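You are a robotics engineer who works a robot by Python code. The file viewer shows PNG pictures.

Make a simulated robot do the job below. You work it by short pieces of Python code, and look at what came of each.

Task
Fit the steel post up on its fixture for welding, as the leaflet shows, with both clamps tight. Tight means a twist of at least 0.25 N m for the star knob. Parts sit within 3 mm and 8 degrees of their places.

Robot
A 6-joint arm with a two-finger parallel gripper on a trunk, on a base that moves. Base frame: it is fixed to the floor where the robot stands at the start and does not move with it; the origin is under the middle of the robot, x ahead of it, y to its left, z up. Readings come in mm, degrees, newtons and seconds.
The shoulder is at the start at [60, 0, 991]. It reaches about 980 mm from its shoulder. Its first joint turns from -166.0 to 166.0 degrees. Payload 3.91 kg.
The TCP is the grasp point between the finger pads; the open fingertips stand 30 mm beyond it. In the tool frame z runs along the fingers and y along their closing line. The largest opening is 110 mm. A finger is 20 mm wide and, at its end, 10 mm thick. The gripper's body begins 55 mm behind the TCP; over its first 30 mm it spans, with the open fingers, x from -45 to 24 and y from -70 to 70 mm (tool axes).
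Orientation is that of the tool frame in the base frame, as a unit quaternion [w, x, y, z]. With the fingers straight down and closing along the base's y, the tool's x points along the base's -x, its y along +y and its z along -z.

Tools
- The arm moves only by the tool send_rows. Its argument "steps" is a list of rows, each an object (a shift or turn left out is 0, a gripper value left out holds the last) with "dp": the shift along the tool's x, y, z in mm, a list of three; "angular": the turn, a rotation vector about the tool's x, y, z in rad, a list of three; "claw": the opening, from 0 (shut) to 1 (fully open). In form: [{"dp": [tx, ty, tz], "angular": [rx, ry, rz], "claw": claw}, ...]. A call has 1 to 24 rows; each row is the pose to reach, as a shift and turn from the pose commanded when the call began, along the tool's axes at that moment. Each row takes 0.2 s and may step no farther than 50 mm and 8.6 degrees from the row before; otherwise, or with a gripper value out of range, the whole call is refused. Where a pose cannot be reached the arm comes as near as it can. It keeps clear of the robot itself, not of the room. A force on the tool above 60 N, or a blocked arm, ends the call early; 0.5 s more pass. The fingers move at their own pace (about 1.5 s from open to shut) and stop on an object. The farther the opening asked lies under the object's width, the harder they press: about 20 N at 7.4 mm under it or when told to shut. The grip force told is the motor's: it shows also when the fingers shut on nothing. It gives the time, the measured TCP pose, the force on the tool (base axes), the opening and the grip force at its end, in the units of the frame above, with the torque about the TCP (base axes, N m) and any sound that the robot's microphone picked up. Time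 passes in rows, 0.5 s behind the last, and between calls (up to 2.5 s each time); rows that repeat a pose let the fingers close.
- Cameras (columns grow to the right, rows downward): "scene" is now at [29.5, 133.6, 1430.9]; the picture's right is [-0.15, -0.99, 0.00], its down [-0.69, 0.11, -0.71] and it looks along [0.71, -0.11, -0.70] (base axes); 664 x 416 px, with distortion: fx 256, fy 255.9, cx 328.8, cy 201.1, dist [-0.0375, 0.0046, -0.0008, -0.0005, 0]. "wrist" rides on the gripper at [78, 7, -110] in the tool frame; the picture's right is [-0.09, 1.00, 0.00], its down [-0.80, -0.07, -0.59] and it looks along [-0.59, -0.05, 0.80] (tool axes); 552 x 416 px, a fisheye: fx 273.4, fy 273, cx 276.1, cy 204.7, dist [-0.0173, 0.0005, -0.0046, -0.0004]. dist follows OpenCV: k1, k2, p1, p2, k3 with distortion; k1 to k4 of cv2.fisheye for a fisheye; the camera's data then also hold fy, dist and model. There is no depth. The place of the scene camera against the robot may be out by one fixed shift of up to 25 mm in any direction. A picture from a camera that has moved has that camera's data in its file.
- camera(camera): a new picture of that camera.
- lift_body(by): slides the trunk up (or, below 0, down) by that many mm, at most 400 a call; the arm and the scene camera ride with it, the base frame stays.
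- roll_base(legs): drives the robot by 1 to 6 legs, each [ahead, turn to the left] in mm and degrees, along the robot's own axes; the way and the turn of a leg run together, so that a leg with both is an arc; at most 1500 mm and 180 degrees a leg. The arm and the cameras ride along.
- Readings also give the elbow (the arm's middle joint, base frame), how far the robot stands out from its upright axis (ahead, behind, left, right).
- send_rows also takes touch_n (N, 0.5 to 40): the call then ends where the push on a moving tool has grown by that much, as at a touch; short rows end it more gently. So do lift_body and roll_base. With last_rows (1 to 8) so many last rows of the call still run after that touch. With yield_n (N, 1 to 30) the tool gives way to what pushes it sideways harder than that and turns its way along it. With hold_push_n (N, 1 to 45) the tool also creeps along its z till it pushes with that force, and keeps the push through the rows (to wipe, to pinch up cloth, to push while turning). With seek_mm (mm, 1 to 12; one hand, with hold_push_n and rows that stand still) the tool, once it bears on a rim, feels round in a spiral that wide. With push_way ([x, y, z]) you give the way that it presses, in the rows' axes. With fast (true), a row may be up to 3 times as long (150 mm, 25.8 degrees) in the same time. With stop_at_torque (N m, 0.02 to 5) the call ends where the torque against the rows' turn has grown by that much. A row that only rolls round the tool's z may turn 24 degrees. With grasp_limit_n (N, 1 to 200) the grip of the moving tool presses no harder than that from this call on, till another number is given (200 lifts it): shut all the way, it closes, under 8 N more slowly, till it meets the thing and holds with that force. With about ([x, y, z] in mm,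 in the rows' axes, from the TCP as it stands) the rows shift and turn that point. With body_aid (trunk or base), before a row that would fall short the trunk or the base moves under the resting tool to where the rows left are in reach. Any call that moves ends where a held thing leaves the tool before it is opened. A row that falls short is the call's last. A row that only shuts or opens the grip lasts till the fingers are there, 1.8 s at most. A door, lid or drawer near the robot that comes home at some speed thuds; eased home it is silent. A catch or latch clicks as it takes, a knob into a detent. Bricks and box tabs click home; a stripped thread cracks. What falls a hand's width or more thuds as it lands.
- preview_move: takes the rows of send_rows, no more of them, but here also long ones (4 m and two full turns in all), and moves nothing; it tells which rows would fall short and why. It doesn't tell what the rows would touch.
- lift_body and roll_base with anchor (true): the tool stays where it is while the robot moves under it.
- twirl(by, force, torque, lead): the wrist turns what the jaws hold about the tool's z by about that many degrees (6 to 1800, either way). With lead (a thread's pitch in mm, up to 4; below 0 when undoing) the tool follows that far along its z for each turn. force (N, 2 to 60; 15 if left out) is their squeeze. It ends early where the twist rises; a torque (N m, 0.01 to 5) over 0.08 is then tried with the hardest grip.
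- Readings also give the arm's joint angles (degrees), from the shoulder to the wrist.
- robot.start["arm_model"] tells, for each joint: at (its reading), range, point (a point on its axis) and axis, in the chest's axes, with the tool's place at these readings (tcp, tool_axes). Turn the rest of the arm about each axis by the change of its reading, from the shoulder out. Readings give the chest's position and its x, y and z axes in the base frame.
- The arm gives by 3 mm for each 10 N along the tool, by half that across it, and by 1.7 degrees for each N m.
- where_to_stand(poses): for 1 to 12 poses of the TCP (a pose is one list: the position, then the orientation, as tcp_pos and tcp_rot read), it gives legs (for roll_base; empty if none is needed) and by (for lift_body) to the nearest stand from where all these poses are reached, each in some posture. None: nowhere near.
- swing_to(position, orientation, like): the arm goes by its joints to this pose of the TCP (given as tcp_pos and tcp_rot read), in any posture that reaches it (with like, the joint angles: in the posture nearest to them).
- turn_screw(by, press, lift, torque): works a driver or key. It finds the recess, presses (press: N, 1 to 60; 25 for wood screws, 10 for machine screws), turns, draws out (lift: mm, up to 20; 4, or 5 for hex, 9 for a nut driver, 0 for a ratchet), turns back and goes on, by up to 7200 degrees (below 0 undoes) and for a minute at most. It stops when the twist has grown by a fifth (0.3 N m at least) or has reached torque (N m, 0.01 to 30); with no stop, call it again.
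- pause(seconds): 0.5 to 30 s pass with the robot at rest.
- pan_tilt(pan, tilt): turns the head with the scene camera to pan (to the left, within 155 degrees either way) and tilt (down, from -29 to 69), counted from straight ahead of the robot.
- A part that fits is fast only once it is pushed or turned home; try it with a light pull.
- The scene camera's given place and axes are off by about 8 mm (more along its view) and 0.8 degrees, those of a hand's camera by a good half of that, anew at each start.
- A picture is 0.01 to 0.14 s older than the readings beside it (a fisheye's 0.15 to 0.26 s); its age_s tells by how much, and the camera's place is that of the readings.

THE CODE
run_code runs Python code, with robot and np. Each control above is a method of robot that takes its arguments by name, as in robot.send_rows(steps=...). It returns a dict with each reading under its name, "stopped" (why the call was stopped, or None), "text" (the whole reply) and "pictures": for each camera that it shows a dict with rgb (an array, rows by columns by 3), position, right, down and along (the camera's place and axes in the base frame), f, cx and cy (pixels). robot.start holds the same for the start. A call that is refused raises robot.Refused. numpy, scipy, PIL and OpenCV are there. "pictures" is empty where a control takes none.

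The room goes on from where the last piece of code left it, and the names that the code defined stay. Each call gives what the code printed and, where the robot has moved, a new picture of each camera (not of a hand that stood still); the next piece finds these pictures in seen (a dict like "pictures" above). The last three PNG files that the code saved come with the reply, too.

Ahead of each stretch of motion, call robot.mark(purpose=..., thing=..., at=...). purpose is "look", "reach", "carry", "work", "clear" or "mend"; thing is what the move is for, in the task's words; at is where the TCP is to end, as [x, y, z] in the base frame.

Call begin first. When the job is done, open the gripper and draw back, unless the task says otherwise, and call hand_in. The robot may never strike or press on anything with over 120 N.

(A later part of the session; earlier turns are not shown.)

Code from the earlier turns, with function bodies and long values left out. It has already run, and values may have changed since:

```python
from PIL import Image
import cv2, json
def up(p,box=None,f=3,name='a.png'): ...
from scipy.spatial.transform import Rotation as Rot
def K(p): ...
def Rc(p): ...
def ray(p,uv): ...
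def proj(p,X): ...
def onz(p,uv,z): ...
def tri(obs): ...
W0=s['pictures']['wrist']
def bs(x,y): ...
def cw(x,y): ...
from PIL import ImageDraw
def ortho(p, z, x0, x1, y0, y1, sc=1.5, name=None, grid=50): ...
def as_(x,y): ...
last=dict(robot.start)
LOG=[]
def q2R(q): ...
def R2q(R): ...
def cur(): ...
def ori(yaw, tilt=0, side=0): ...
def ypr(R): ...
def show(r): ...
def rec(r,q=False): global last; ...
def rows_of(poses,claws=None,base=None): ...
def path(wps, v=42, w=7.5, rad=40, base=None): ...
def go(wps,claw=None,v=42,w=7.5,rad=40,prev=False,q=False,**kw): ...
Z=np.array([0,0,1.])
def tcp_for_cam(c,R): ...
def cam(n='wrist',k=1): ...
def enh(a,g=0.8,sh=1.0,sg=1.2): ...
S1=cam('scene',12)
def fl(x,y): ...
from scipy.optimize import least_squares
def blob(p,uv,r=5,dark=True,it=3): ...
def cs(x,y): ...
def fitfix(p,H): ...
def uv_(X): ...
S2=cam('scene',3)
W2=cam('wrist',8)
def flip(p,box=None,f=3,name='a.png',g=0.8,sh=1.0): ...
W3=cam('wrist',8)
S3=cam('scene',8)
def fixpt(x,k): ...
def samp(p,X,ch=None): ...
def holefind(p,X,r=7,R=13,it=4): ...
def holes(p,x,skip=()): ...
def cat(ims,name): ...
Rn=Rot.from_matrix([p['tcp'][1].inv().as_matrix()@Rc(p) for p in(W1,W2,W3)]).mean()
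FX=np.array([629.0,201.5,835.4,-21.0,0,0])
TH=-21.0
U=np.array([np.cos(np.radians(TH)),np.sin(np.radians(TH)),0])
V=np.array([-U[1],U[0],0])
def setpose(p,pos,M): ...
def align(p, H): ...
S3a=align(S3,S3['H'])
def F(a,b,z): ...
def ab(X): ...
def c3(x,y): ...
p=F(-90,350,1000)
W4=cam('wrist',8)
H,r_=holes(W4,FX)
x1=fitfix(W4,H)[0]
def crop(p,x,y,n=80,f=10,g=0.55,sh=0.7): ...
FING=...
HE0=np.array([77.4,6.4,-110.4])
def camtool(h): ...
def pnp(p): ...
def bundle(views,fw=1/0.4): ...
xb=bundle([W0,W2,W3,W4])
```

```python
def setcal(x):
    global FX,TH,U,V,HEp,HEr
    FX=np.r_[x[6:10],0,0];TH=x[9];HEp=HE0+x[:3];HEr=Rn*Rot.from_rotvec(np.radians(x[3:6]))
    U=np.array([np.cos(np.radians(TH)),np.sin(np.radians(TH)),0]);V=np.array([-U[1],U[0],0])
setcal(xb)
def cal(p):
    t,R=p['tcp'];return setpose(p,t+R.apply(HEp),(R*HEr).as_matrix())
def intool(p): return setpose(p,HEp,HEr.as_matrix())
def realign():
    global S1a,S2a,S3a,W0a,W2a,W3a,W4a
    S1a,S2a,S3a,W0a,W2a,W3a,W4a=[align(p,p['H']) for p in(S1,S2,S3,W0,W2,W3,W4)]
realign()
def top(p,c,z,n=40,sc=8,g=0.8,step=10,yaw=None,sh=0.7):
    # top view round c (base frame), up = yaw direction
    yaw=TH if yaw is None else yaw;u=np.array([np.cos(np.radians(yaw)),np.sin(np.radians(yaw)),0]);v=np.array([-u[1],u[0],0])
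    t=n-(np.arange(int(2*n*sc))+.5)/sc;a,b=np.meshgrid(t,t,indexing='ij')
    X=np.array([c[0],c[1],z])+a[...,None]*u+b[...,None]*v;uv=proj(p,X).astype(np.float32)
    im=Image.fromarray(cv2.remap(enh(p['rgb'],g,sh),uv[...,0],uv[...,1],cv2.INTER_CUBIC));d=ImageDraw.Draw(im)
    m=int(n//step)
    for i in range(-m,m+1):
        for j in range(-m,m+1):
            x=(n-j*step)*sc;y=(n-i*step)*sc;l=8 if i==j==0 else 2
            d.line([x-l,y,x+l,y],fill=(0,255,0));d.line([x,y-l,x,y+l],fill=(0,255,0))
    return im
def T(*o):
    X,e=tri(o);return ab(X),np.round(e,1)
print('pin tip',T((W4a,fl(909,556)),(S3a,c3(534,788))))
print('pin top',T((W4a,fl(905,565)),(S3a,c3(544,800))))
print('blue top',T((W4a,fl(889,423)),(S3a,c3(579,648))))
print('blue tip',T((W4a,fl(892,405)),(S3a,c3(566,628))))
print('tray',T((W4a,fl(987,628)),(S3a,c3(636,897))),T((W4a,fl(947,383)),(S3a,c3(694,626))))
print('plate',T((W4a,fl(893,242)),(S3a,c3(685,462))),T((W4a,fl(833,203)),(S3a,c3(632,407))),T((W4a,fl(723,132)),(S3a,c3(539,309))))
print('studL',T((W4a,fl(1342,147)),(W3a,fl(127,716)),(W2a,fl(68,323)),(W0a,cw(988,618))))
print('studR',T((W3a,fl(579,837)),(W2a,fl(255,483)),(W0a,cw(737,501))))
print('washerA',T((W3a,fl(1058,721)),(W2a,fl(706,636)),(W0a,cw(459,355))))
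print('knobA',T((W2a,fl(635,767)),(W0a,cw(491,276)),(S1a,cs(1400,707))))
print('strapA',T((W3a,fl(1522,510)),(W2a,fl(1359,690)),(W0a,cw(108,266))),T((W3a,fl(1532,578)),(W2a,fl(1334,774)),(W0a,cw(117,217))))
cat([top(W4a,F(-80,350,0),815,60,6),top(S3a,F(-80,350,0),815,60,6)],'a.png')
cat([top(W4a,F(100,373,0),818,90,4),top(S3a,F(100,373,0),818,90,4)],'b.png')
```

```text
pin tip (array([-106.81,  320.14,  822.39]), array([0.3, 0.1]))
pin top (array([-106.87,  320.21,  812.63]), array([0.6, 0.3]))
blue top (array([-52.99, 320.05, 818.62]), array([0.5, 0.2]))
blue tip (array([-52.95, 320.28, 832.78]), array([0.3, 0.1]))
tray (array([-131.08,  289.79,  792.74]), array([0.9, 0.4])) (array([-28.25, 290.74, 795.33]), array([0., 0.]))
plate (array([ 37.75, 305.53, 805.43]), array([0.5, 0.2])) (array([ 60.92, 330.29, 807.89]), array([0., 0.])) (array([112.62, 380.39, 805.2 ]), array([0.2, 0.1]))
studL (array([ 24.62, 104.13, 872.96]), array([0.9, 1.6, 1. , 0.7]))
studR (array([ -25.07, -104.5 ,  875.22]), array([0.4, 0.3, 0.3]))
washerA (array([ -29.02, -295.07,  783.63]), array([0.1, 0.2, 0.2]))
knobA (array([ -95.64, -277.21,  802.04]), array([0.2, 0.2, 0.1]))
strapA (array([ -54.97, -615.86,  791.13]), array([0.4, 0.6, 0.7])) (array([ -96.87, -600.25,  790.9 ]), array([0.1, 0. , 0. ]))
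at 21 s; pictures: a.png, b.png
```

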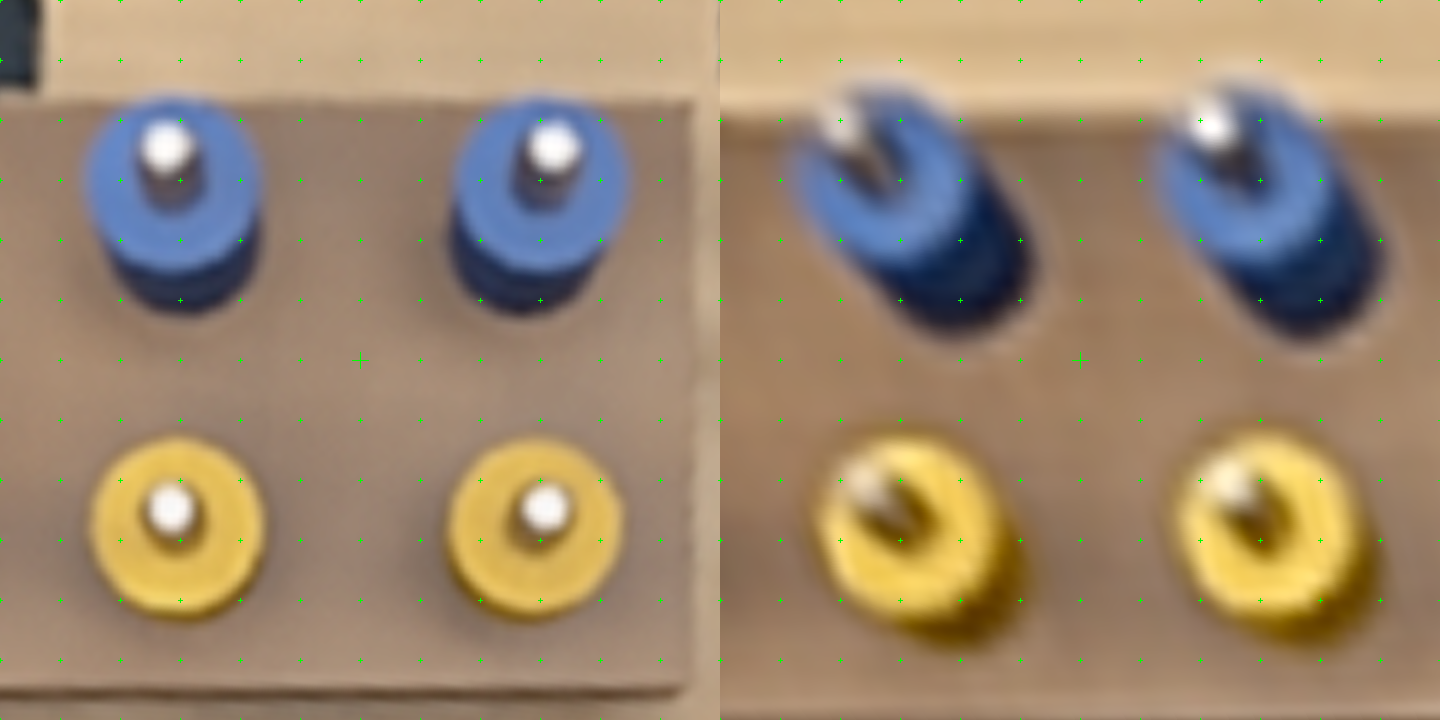

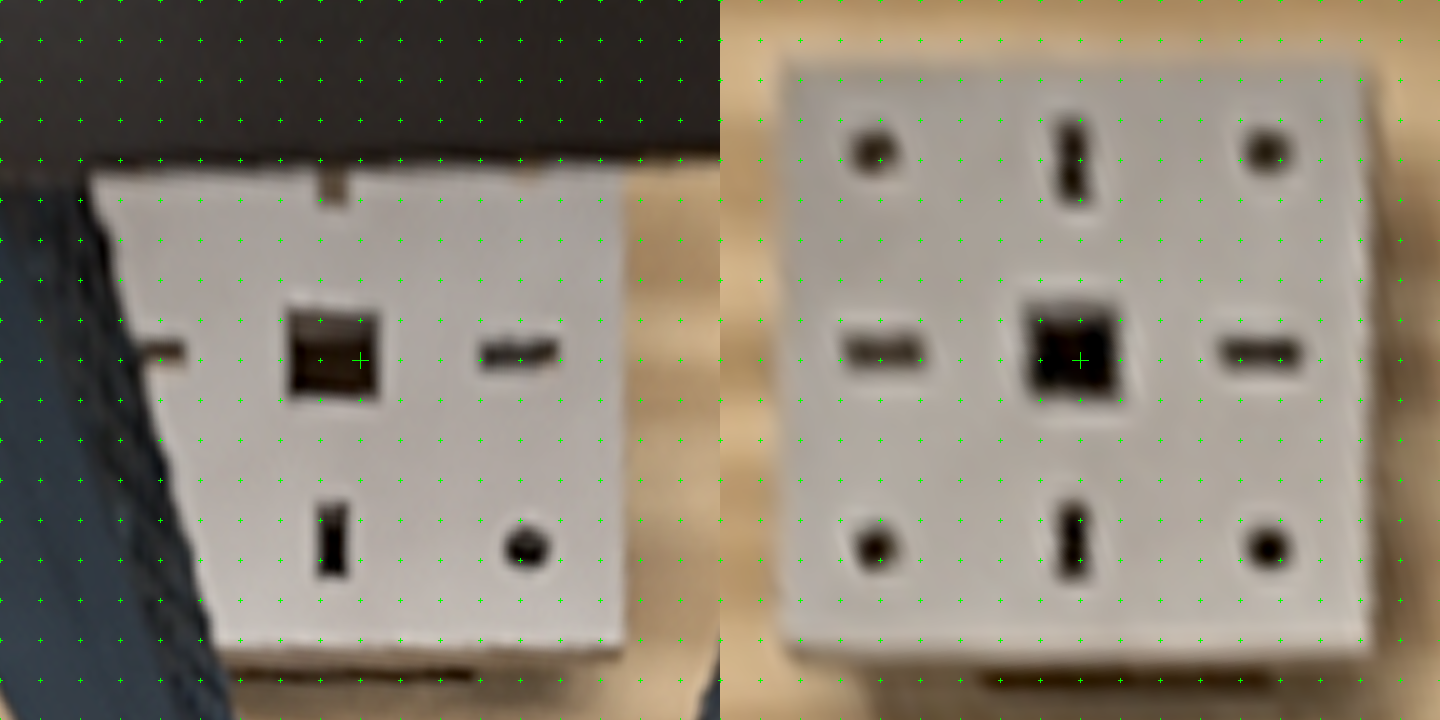

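```python
from scipy.ndimage import gaussian_filter1d
def circ(r,z=0,c=(0,0),a0=0,a1=360,n=None):
    n=n or max(8,int(np.radians(a1-a0)*r/1.0));t=np.radians(np.linspace(a0,a1,n,endpoint=False))
    return np.c_[c[0]+r*np.cos(t),c[1]+r*np.sin(t),z+0*t,-np.sin(t),np.cos(t),0*t]
def seg(a,b,m=1.5,ds=1.5):
    a=np.array(a,float);b=np.array(b,float);L=np.linalg.norm(b-a);d=(b-a)/L;t=np.linspace(m,L-m,max(2,int(L/ds)))
    return np.c_[a+t[:,None]*d,np.tile(d,(len(t),1))]
def segn(a,b,n=12,m=.12):
    a=np.array(a,float);b=np.array(b,float);d=(b-a)/np.linalg.norm(b-a);t=np.linspace(m,1-m,n)
    return np.c_[a+t[:,None]*(b-a),np.tile(d,(n,1))]
def rect(hx,hy,z=0,c=(0,0),n=12,sides=(0,1,2,3)):
    P=[(c[0]+hx,c[1]-hy,z),(c[0]+hx,c[1]+hy,z),(c[0]-hx,c[1]+hy,z),(c[0]-hx,c[1]-hy,z)]  # sides: far,left,near,right
    return np.vstack([segn(P[i],P[(i+1)%4],n) for i in sides])
def place(M,t,yaw=0,R=None):
    R=R if R is not None else Rot.from_euler('z',yaw,degrees=True);return np.c_[R.apply(M[:,:3])+t,R.apply(M[:,3:])]
def edgefit(views,x0,rs=(5,3,2,1.5),prior=None,thr=4,pr=True):
    # views: list of (picture, fn(x)->Nx6 edge points and tangents)
    x=np.array(x0,float);x0=x.copy()
    for r in rs:
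        obs=[]
        for p,fn in views:
            M=fn(x);u=proj(p,M[:,:3]);t=proj(p,M[:,:3]+.2*M[:,3:])-u;t/=np.linalg.norm(t,axis=1)[:,None]+1e-9;n=np.c_[-t[:,1],t[:,0]]
            ss=np.arange(-r-1,r+1.01,.2);g=(u[:,None]+ss[None,:,None]*n[:,None]).astype(np.float32)
            I=cv2.remap(p['rgb'].astype(np.float32),g[...,0],g[...,1],cv2.INTER_CUBIC,borderMode=cv2.BORDER_REPLICATE)
            G=np.linalg.norm(gaussian_filter1d(I,2.5,axis=1,order=1),axis=2)*5;G=G[:,4:-4];s2=ss[4:-4]
            k=G.argmax(1);ok=(k>0)&(k<len(s2)-1)&(G.max(1)>thr)&(u[:,1]>1)&(u[:,0]>1);k=np.clip(k,1,len(s2)-2);i=np.arange(len(k))
            d=s2[k]+.2*.5*(G[i,k-1]-G[i,k+1])/(G[i,k-1]-2*G[i,k]+G[i,k+1]-1e-9)
            obs.append((u+np.where(ok,d,0)[:,None]*n,n,ok))
        def f(y):
            res=[(((proj(p,fn(y)[:,:3])-q)*n).sum(1))[ok] for (p,fn),(q,n,ok) in zip(views,obs)]
            if prior is not None:res.append(np.repeat((y-x0)/np.array(prior),9)/3)
            return np.concatenate(res)
        o=least_squares(f,x,loss='cauchy',f_scale=max(.25,r/5),diff_step=None,x_scale=1.0);x=o.x
    if pr:print('fit',x,'n',[int(o_[2].sum()) for o_ in obs],'med',round(float(np.median(abs(o.fun))),2))
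    return x
def over(p,M,f=7,m=14,g=0.7,size=None):
    u=proj(p,M[:,:3]);lo=np.floor(u.min(0)-m).astype(int);hi=np.ceil(u.max(0)+m).astype(int)
    if size:f=size/max(hi-lo)
    im=Image.fromarray(enh(p['rgb'],g,.7)).crop((*lo,*hi));im=im.resize((int(im.width*f),int(im.height*f)),Image.BICUBIC);d=ImageDraw.Draw(im)
    for a in (u-lo+.5)*f:d.ellipse([a[0]-1,a[1]-1,a[0]+1,a[1]+1],fill=(0,255,0))
    return im.rotate(180) if p['model']=='fisheye' else im
PIN=[(-107,320),(-107,380),(-107,440),(-53,440),(-53,380),(-53,320)]
p=F(*PIN[0],875)
robot.mark(purpose='reach',thing='yellow locating pin',at=F(*PIN[0],830).tolist())
r=go([(p,ori(TH))],claw=46)
W5=cal(cam('wrist',6));flip(W5)
def pinM(x): return place(circ(x[3],n=60),F(*x[:3]))
ims=[]
for k in PIN:
    z=812 if k in PIN[:4] else 820
    x=edgefit([(W4a,pinM)],[*k,z,15],prior=[9,9,.01,1]);x=edgefit([(W5,pinM)],x,prior=[9,9,.01,1]);x=edgefit([(W4a,pinM),(W5,pinM)],x)
    if k==PIN[0]:ims=[over(W4a,pinM(x),size=600),over(W5,pinM(x),size=600)]
cat(ims,'b.png')
```

```text
t 22.6 pos [653.1, 532.9, 874.1] ypr [-21.56, 0.13, -0.09] F [0.4, 0.3, 0.5] M [0.0, -0.01, 0.02] w 45.9 g 0.0 stop None
   > joints allow a turn about the tool's z of: [110.0, -230.0]
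fit [-106.98  320.37  812.     14.24] n [60] med 0.04
fit [-111.45  318.93  812.     13.84] n [60] med 0.09
fit [-102.66  318.14  791.47   15.56] n [60, 60] med 0.13
fit [-106.98  380.74  812.     14.27] n [60] med 0.05
fit [-111.49  377.84  812.     13.88] n [60] med 0.09
fit [-104.61  383.1   795.99   15.26] n [60, 60] med 0.2
fit [-107.05  441.27  812.     14.34] n [60] med 0.06
fit [-105.6   441.28  812.     12.26] n [32] med 0.1
fit [-110.19  435.47  820.68   11.02] n [41, 36] med 0.54
fit [-52.63 441.28 812.    14.35] n [60] med 0.05
fit [-58.76 436.73 812.    13.83] n [57] med 0.17
fit [-47.92 446.48 797.97  15.14] n [60, 56] med 0.4
fit [-52.55 380.68 820.    14.27] n [60] med 0.07
fit [-58.1  376.7  820.    14.97] n [25] med 0.21
fit [-47.8  381.7  808.7   14.84] n [60, 15] med 0.15
fit [-52.67 320.27 820.    14.24] n [60] med 0.07
fit [-58.59 318.91 820.    13.74] n [60] med 0.14
fit [-45.92 318.26 804.05  15.11] n [60, 60] med 0.15
at 23 s; pictures: scene, wrist, a.png, b.png
```

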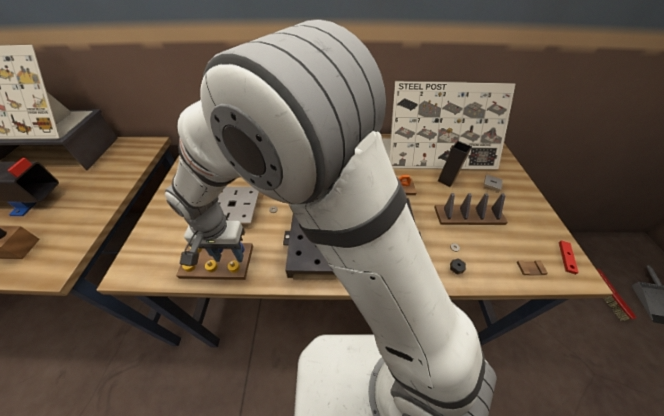

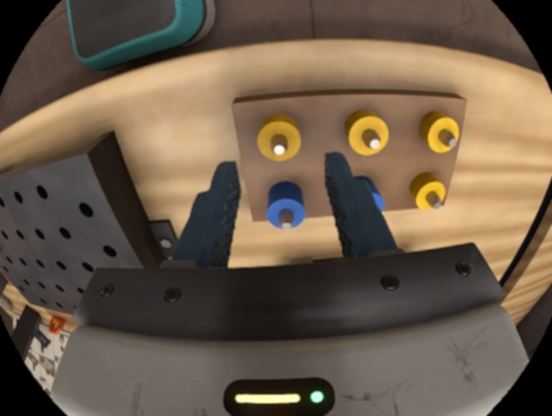

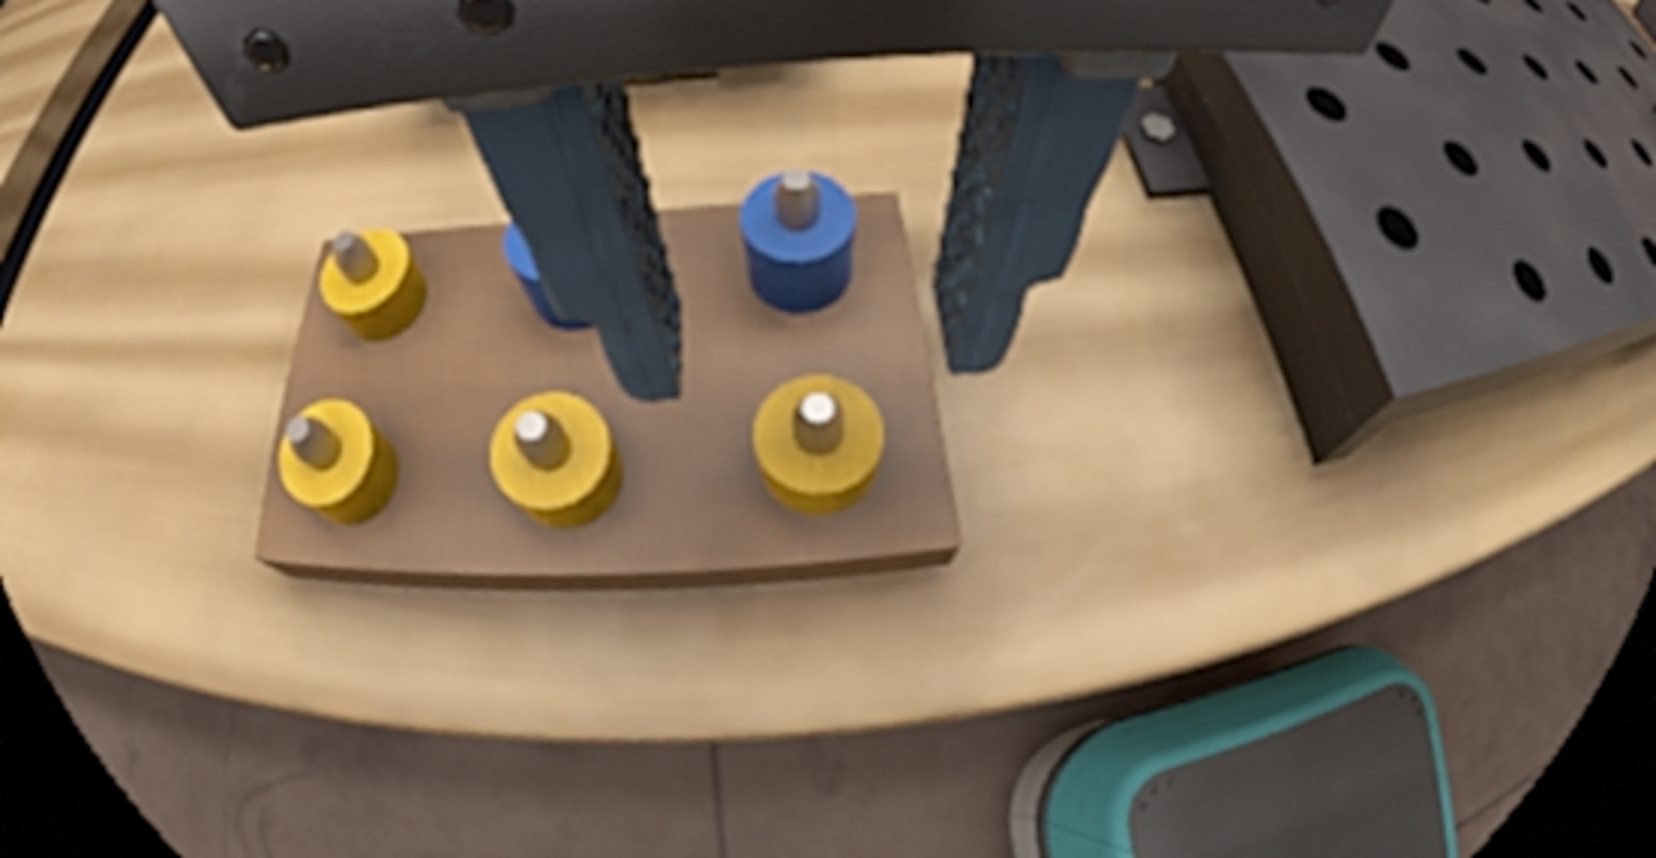

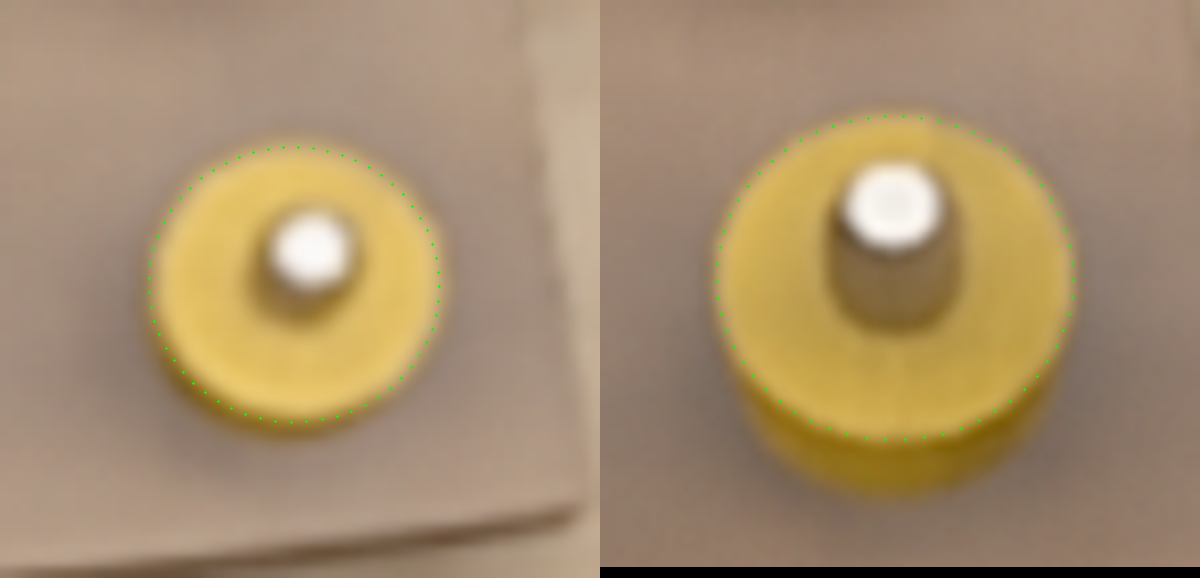

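```python
H,r_=holes(W5,FX);print(len(H));x1=fitfix(W5,H)[0];W5['H'],r_=holes(W5,x1);print(len(W5['H']),fitfix(W5,W5['H']))
for p in (W0,W2,W3,W4): print(fitfix(cal(p),p['H']))
W5a=align(W5,W5['H'])
for k in PIN[:2]+PIN[5:]:
    z=812 if k in PIN[:4] else 820
    x=edgefit([(cal(W4),pinM)],[*k,z,15],prior=[9,9,.01,1]);x=edgefit([(W5a,pinM)],x,prior=[9,9,.01,1]);x=edgefit([(W4a,pinM),(W5a,pinM),(S3a,pinM)],x)
xb2=bundle([W0,W2,W3,W4,W5])
print(last['text'])
w=robot.camera(camera='wrist');print(w['text']);t,R=cur();print(R.inv().apply(w['pictures']['wrist']['position']-t))
```

```text
17
17 (array([631.48, 195.77, 820.12, -21.71,  -0.06,  -0.06]), np.float64(0.037893551455818436))
(array([634.38, 195.18, 824.9 , -21.7 ,   0.01,  -0.02]), np.float64(0.04247677755903474))
(array([635.8 , 196.02, 823.89, -21.97,   0.24,  -0.07]), np.float64(0.04185565776063454))
(array([635.35, 196.17, 824.08, -21.73,  -0.1 ,   0.01]), np.float64(0.044529467974539806))
(array([635.13, 196.76, 821.85, -21.64,  -0.12,   0.37]), np.float64(0.04494257082097511))
fit [-107.26  321.18  812.     14.2 ] n [60] med 0.04
fit [-106.67  320.27  812.     14.23] n [60] med 0.04
fit [-106.89  320.3   812.4    14.2 ] n [60, 60, 58] med 0.11
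fit [-107.24  381.45  812.     14.26] n [60] med 0.05
fit [-106.69  380.92  812.     14.29] n [60] med 0.03
fit [-107.03  380.64  812.74   14.22] n [60, 60, 55] med 0.12
fit [-53.06 321.08 820.    14.2 ] n [60] med 0.06
fit [-52.13 320.23 820.    14.14] n [60] med 0.04
fit [-52.91 320.3  820.96  14.07] n [60, 60, 52] med 0.14
f [ 0.12 -0.22]
f [ 0.25 -0.72]
f [ 0.06 -0.07]
f [0.09 0.78]
f [-0.31 -0.12]
f [-0.17 -0.59]
f [-0.28  0.4 ]
f [0.25 0.48]
[-0.15  0.62 -1.1 ] [0.04 0.01 0.03]
[-0.87 -0.61 -0.27] [-0.02 -0.24  0.3 ]
[-0.52 -0.21 -0.46] [-0.01  0.08  0.05]
[-0.36  0.18 -1.23] [-0.32  0.24 -0.03]
[1.9  0.01 3.07] [0.06 0.03 0.03]
[ -5.16  -1.31  11.26   0.06  -0.53   0.48 633.71 195.79 823.3  -21.64
   0.08  -0.12   1.83  -0.7   -0.72] 30.32948436609512
[0.49 0.28 1.18 0.13 0.1  0.07 0.67 0.52 1.26 0.08 0.12 0.07 0.45 0.97
 0.1 ]
time_s: 22.6
tcp_pos: [653.1, 532.9, 874.1]
tcp_rot: [0.001, 0.187, 0.982, -0.001]
force: [0.4, 0.3, 0.5]
moment: [0.0, -0.01, 0.02]
width: 45.9
grasp_force: 0.0
joint angles: [-55.7, 27.4, 0.0, 110.5, -0.3, 42.1, 56.4]
elbow: [425.7, 376.5, 1327.9]
joints allow a turn about the tool's z of: [110.0, -230.0]
trunk travel left (down, up): [-416.0, 194.0]
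robot x, y, heading: [188.1, 274.8, -21.0]
stands out: [396.0, 260.0, 468.0, 263.0]
chest position: [189.5, 274.6, 989.4]
chest axes: [[0.9331, -0.3597, 0.0], [0.3597, 0.9331, -0.0001], [0.0001, 0.0001, 1.0]]
head pan, tilt: [0.0, 48.1]
taken
[  77.95    6.44 -110.29]
at 23 s; pictures: none, as the robot has not moved
```

```python
W5b=cal(cam('wrist',6));W5b['H'],r_=holes(W5b,x1);print(fitfix(W5b,W5b['H']),W5b['age_s'])
AM=robot.start['arm_model']
def fk(r,dq=np.zeros(7)):
    q=np.array(r['joint angles'])+dq;R=Rot.identity();t=np.zeros(3)
    for i in range(7):
        ax=np.array(AM['axis'][i]);P=np.array(AM['point'][i]);Ri=Rot.from_rotvec(ax*np.radians(q[i]-AM['at'][i]))
        t=t+R.apply(P-Ri.apply(P));R=R*Ri
    C=Rot.from_matrix(np.array(r['chest axes']).T)
    return C.apply(t+R.apply(AM['tcp']))+r['chest position'],C*R*Rot.from_matrix(np.array(AM['tool_axes']).T)
for r in [robot.start]+LOG:
    t,R=fk(r);print(r['joint angles'],t-r['tcp_pos'],np.degrees((R*q2R(r['tcp_rot']).inv()).as_rotvec()))
```

```text
(array([631.48, 195.76, 820.12, -21.71,  -0.07,  -0.05]), np.float64(0.038158101463558886)) 0.217
[-15.6, -3.8, 0.0, 114.1, 0.0, 69.7, 15.6] [0.93 0.85 0.03] [-0.  0. -0.]
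[19.5, 31.4, 0.0, 81.5, -3.0, 26.1, 4.2] [0.91 0.28 0.47] [-0.05  0.08  0.01]
[19.5, 31.4, 0.0, 81.6, -3.0, 26.1, 4.3] [ 0.48  0.03 -0.38] [ 0.05  0.16 -0.07]
[15.2, 9.3, 0.0, 104.5, -0.2, 66.2, -5.0] [ 0.25  0.25 -0.89] [-0.07  0.05 -0.03]
[15.4, 9.3, 0.0, 104.4, -0.1, 66.3, -5.3] [-0.77  0.05 -0.52] [0.03 0.03 0.07]
[15.4, 9.3, 0.0, 104.4, -0.1, 66.3, -5.3] [-0.59  0.01 -0.48] [0.04 0.03 0.07]
[-57.1, 21.4, 0.0, 97.1, 0.2, 61.7, 56.9] [-2.45  0.5  -1.18] [-0.04 -0.06 -0.  ]
[-55.7, 27.4, 0.0, 110.5, -0.3, 42.1, 56.4] [-0.99 -0.14 -1.04] [-0.04 -0.02  0.  ]
at 23 s; pictures: none, as the robot has not moved
```

```python
print([robot.camera(camera='wrist')['pictures']['wrist']['age_s'] for _ in range(4)])
r=rec(robot.pause(seconds=0.5))
W5c=cal(cam('wrist',6));W5c['H'],r_=holes(W5c,x1);print(fitfix(W5c,W5c['H']),W5c['age_s'])
```

```text
[0.217, 0.217, 0.217, 0.217]
t 23.1 pos [653.2, 532.8, 874.6] ypr [-21.56, 0.13, -0.09] F [0.6, -0.2, 0.2] M [-0.03, 0.02, -0.02] w 45.9 g 0.1 stop None
   > mean force: [-0.21, 0.27, -0.16]
(array([632.73, 196.17, 824.29, -21.74,  -0.06,  -0.08]), np.float64(0.05401402161060664)) 0.228
at 23 s; pictures: scene, wrist
```

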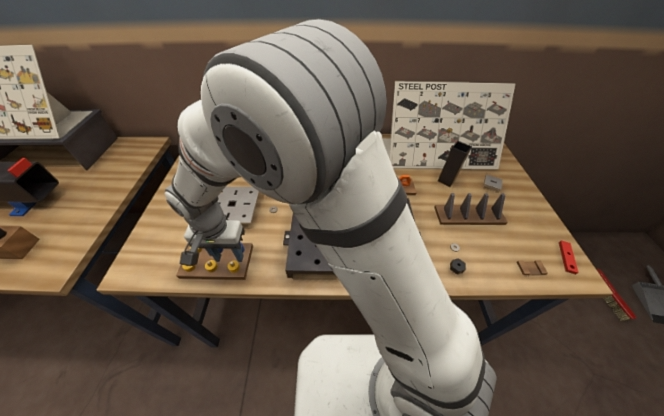

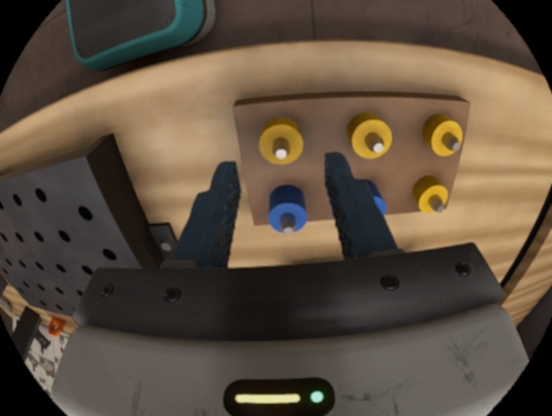

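```python
VIEWS=[W0,W3,W5c]
xb=bundle(VIEWS);setcal(xb);realign();W5a=align(W5c,W5c['H'])
def look(k=5):
    rec(robot.pause(seconds=0.5),True);return cal(cam('wrist',k))
PINX=[]
for i,k in enumerate(PIN):
    vs=[(W4a,pinM),(S3a,pinM)]+([(W5a,pinM)] if i!=4 else [])
    PINX.append(edgefit(vs,[*k,812.5 if i<4 else 821,14.2],rs=(3,2,1.5)))
x=edgefit([(cal(W5c),pinM)],PINX[0],prior=[9,9,.01,1]);print(ab(cur()[0]))
def grip(w,q=False,**kw): return rec(robot.send_rows(steps=[{'claw':w/110}],**kw),q)
r=go([(F(x[0],x[1],830),ori(TH))],v=25)
Wg=look();print(ab(cur()[0]));x=edgefit([(Wg,pinM)],x,prior=[9,9,.01,1])
flip(Wg)
```

```text
f [ 0.08 -0.04]
f [ 0.23 -0.51]
f [-0.   -0.25]
f [0.05 0.58]
f [-0.26 -0.04]
f [-0.11 -0.5 ]
f [-0.25  0.31]
f [0.29 0.39]
[-0.23  0.44 -0.65] [-0.05 -0.07  0.04]
[-0.47 -0.32 -0.03] [-0.08  0.11  0.06]
[ 0.7  -0.12  0.67] [-0.01  0.02  0.07]
[ -5.2   -1.82  11.25   0.09  -0.37   0.61 633.96 196.04 824.2  -21.64
   0.06   0.02   1.81  -0.7   -0.73] 12.942419063490263
[0.51 0.35 1.18 0.14 0.13 0.08 0.76 0.66 1.31 0.1  0.12 0.09 0.45 0.97
 0.1 ]
fit [-106.99  320.47  812.59   14.19] n [60, 59, 60] med 0.13
fit [-107.3   380.66  813.35   14.17] n [60, 58, 60] med 0.1
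fit [-107.47  440.68  813.76   14.19] n [60, 53, 60] med 0.11
fit [-53.28 440.82 813.36  14.19] n [60, 48, 60] med 0.15
fit [-52.4  380.69 819.43  14.24] n [60, 53] med 0.11
fit [-53.06 320.44 821.04  14.08] n [60, 52, 60] med 0.15
fit [-107.83  320.39  812.59   14.15] n [60] med 0.03
[-106.3   320.12  874.6 ]
t 24.3 pos [653.0, 534.3, 829.5] ypr [-21.56, 0.13, -0.09] F [-0.9, -1.0, 0.1] M [-0.03, 0.01, -0.01] w 45.9 g 0.0 stop None
   > joints allow a turn about the tool's z of: [110.0, -230.0]
[-107.41  321.29  829.8 ]
fit [-106.86  320.84  812.59   14.1 ] n [49] med 0.04
at 25 s; pictures: scene, wrist, a.png
```

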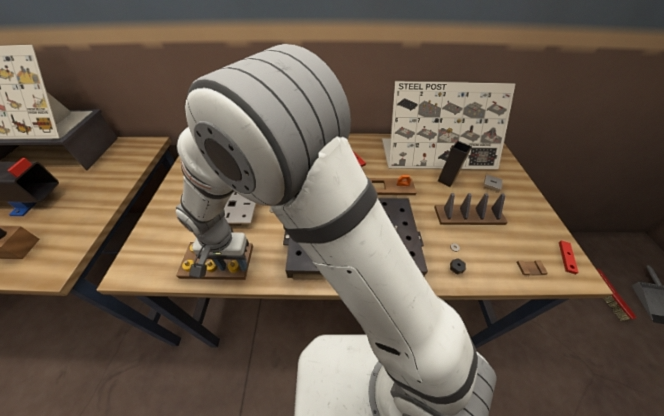

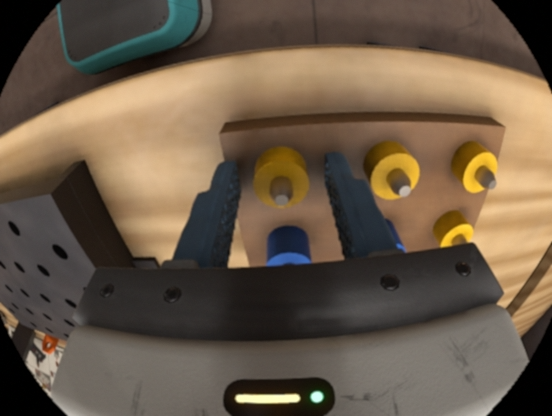

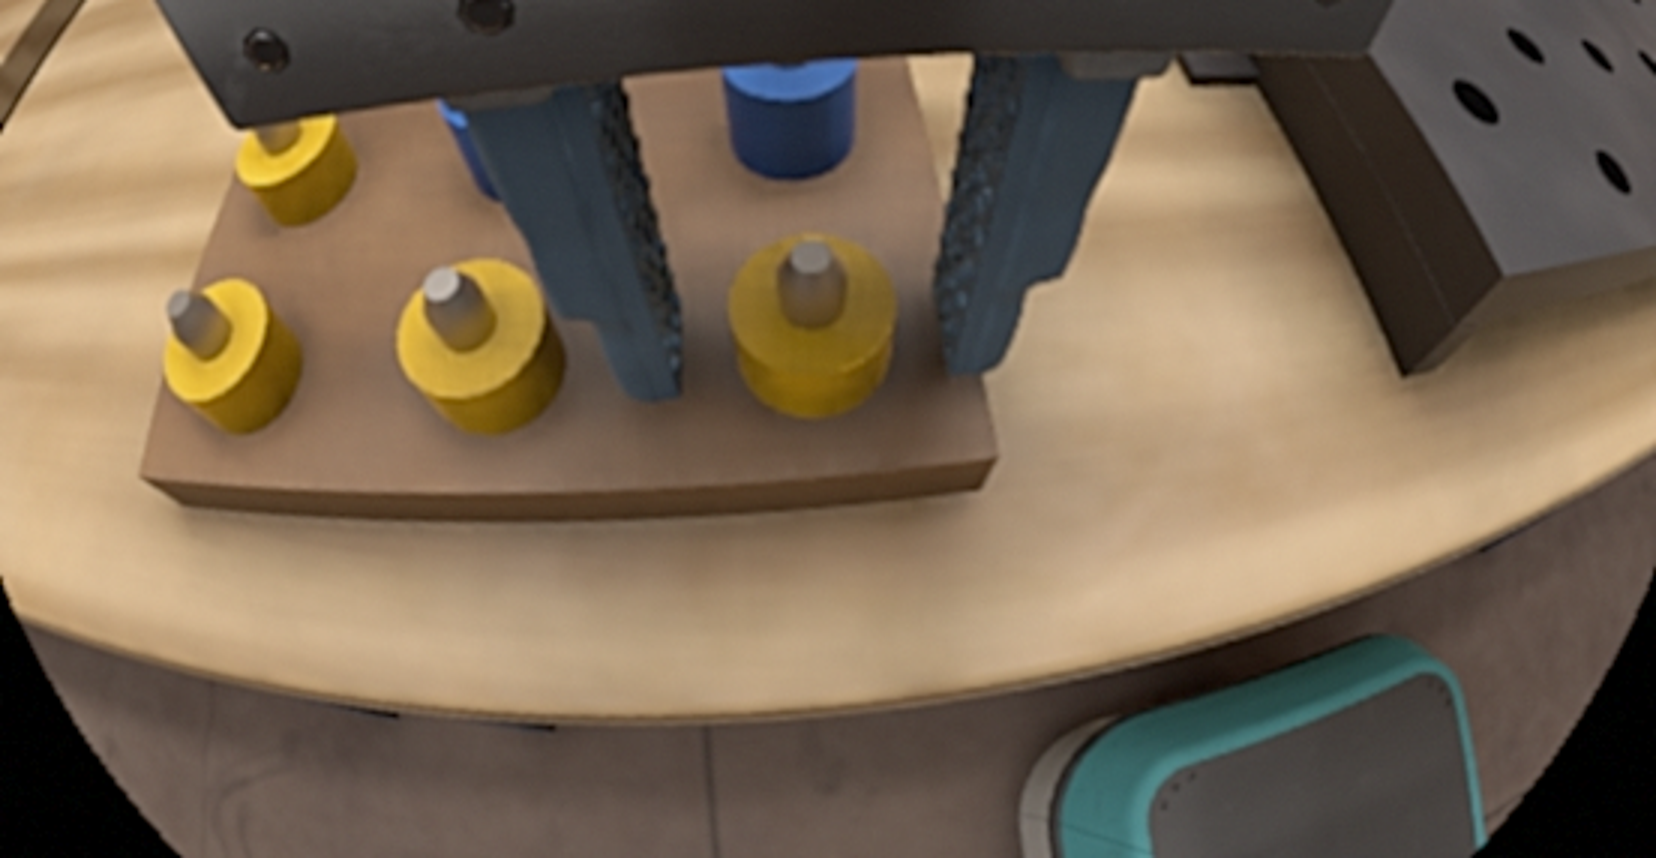

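```python
r=grip(0)
tg=(50,-50)
robot.mark(purpose='carry',thing='yellow locating pin',at=F(*tg,859).tolist())
p0=cur()[0]
r=go([(p0+Z*100,None),(F(*tg,935),ori(TH)),(F(*tg,885),None)],rad=60)
W6=look();flip(W6)
W6['H'],r_=holes(W6,FX);print(len(W6['H']),fitfix(W6,W6['H']),FX,ab(cur()[0]))
def hp(x): return place(circ(x[3],n=60),x[:3])
h=edgefit([(intool(W6),hp)],[0,0,17.2,14.1],prior=[9,9,.01,.2])
over(intool(W6),hp(h),m=30,size=700).save('b.png')
```

```text
t 25.5 pos [652.7, 534.4, 829.6] ypr [-21.56, 0.13, -0.09] F [-0.1, 0.9, 0.3] M [0.02, 0.03, -0.01] w 27.0 g 19.8 stop None
   > mean force: [0.41, -0.06, 0.25]
   > joints allow a turn about the tool's z of: [110.0, -230.0]
t 29.1 pos [659.3, 130.1, 883.6] ypr [-21.79, 0.18, 0.27] F [0.3, 0.7, -1.1] M [-0.02, 0.0, 0.02] w 26.9 g 20.0 stop None
   > joints allow a turn about the tool's z of: [160.0, -170.0]
14 (array([635.14, 196.63, 825.34, -21.48,  -0.14,   0.14]), np.float64(0.07496736967449663)) [633.96 196.04 824.2  -21.64   0.     0.  ] [ 48.15 -51.84 883.7 ]
fit [-0.68 -0.11 17.2  14.14] n [52] med 0.08
at 30 s; pictures: scene, wrist, a.png, b.png
```

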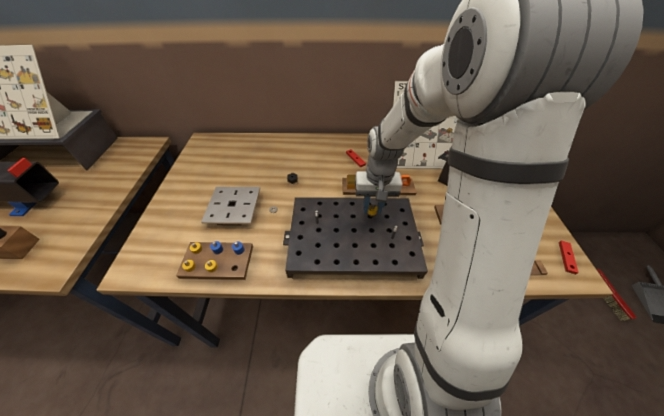

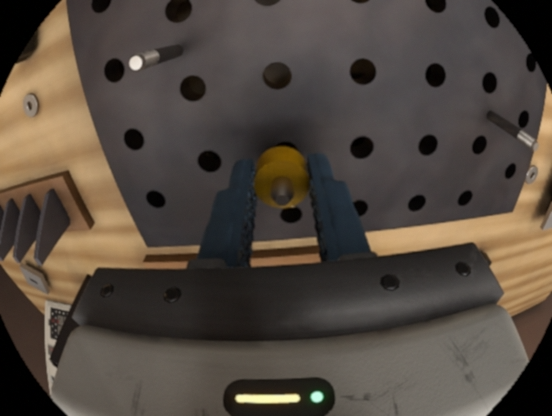

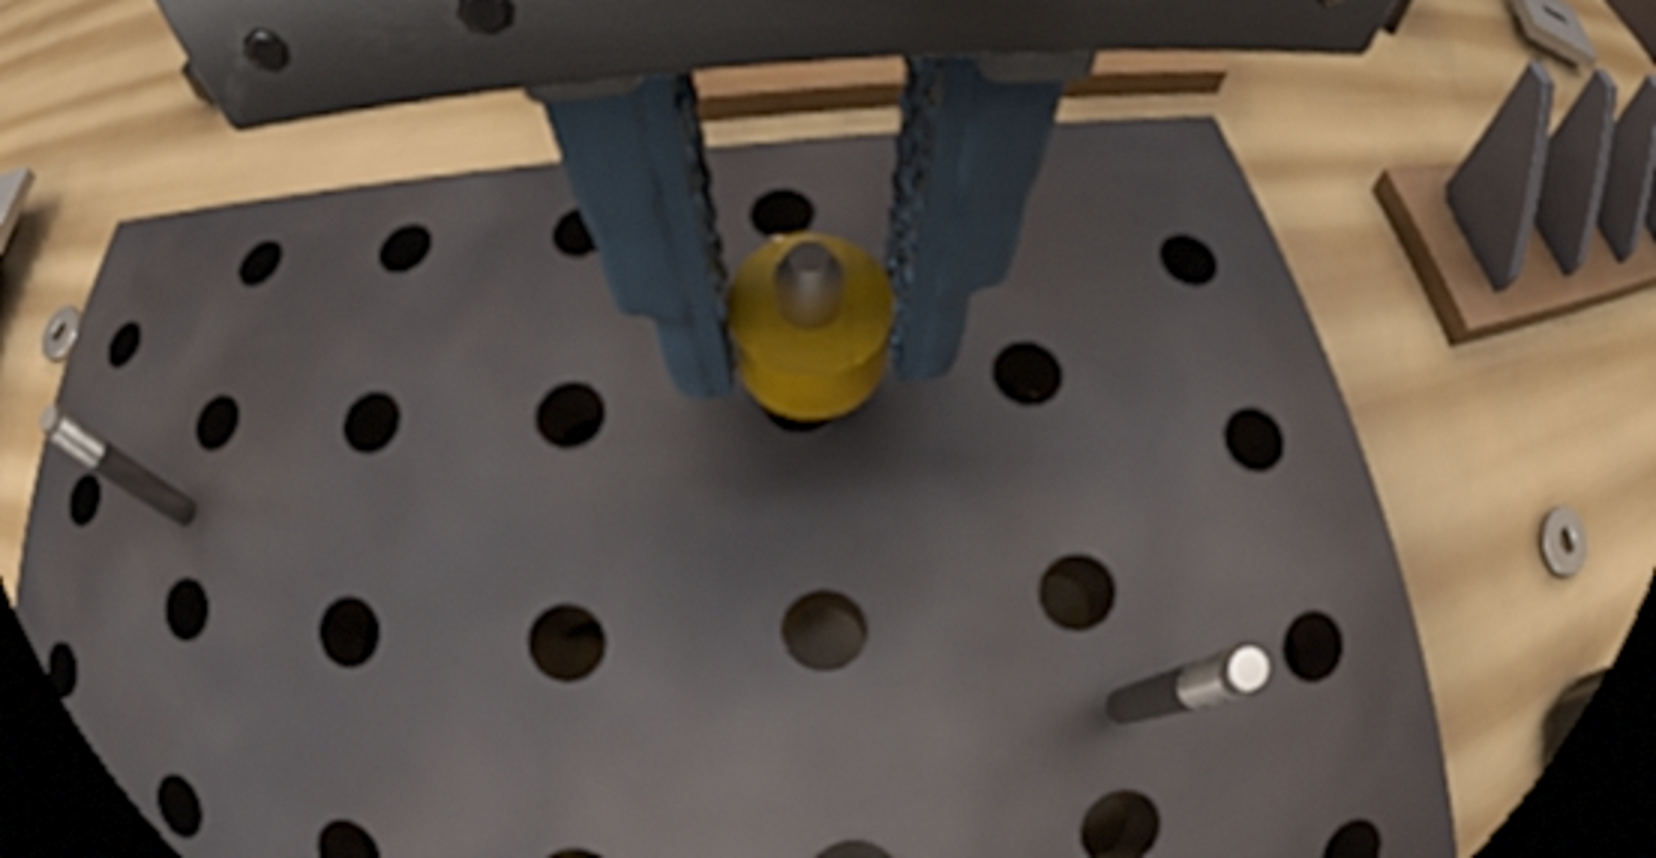

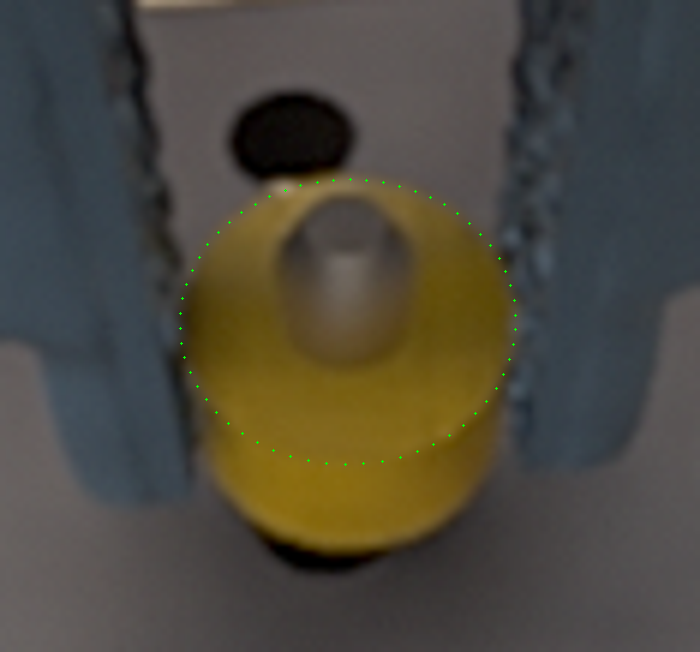

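```python
def fixnow(W,skip=()):
    H,_=holes(W,FX,skip);x=fitfix(W,H)[0];H,_=holes(W,x,skip);x,e=fitfix(W,H)
    while e>0.12 and len(H)>6:
        er={k:np.linalg.norm(proj(W,fixpt(x,k))-H[k]) for k in H};H.pop(max(er,key=er.get));x,e=fitfix(W,H)
    W['H']=H;W['fx']=x;print('fixture',len(H),x-FX,round(e,3));return x
def err_pin(W,tg,h):
    x=fixnow(W);t,R=W['tcp'];e=fixpt(x,tg)-(t+R.apply([h[0],h[1],47]));print('err ab',e@U,e@V,e[2]);return e
e=err_pin(W6,tg,h)
t=cur()[0];r=go([(np.r_[(t+e)[:2],878],None)],v=15)
W7=look();e=err_pin(W7,tg,h);print(ab(cur()[0]))
```

```text
fixture 14 [ 1.18  0.58  1.14  0.16 -0.14  0.14] 0.075
err ab 2.0435986876344163 2.8472404043108797 -11.367130675371186
t 30.3 pos [662.6, 132.1, 877.6] ypr [-22.01, 0.2, 0.16] F [-0.2, -0.4, -1.7] M [-0.01, -0.02, 0.04] w 26.9 g 19.7 stop None
   > joints allow a turn about the tool's z of: [160.0, -170.0]
fixture 14 [-0.06  0.87  0.8   0.05  0.05  0.12] 0.058
err ab -0.8480392693241694 -0.31951511584305153 -5.85295154930202
[ 49.79 -48.93 877.7 ]
at 31 s; pictures: scene, wrist
```

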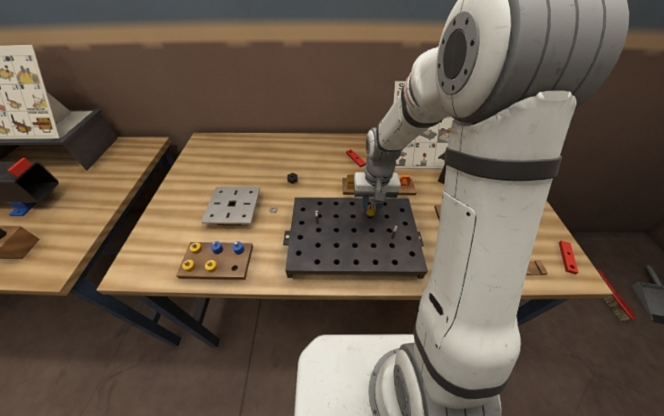

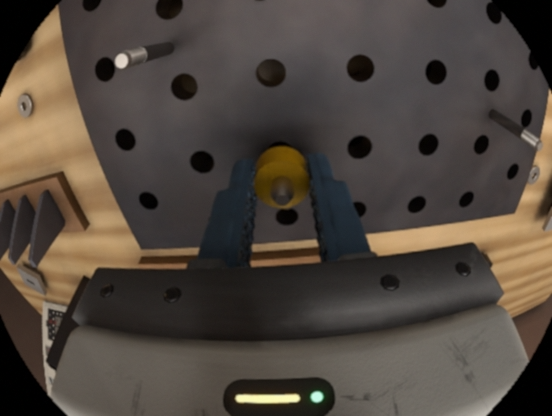

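```python
def down(z,e=np.zeros(3),touch=8,st=4,R=None,q=False,**kw):
    t,R0=cur();R=R if R is not None else R0;n=min(24,max(2,int(np.ceil(abs(t[2]-z)/st))))
    ps=[(np.r_[(t+e)[:2],t[2]+(z-t[2])*(i+1)/n],R) for i in range(n)]
    r=rec(robot.send_rows(steps=rows_of(ps),touch_n=touch,**kw),q);print('ab',ab(cur()[0]));return r
r=down(854,e*0.8)
W8=look();flip(W8);e=err_pin(W8,tg,h);h=edgefit([(intool(W8),hp)],[0,0,17.2,14.1],prior=[9,9,.01,.2]);show(last)
```

```text
t 32.3 pos [662.6, 133.2, 855.8] ypr [-22.01, 0.2, 0.16] F [2.1, -0.1, 5.9] M [-0.05, 0.02, 0.04] w 26.9 g 20.5 stop None
   > joints allow a turn about the tool's z of: [160.0, -170.0]
ab [ 49.79 -47.85 855.8 ]
fixture 14 [ 0.58  1.9  -0.1   0.04  0.06  0.14] 0.066
err ab -0.762827614998788 -0.14933093210483775 15.125412421986766
fit [-0.79 -0.1  17.2  14.16] n [60] med 0.1
t 32.8 pos [662.6, 133.2, 855.8] ypr [-21.9, 0.2, 0.16] F [1.0, -0.2, 5.2] M [0.01, 0.0, -0.03] w 26.9 g 19.8 stop None
   > mean force: [1.08, -0.84, 5.94]
at 33 s; pictures: scene, wrist, a.png
```

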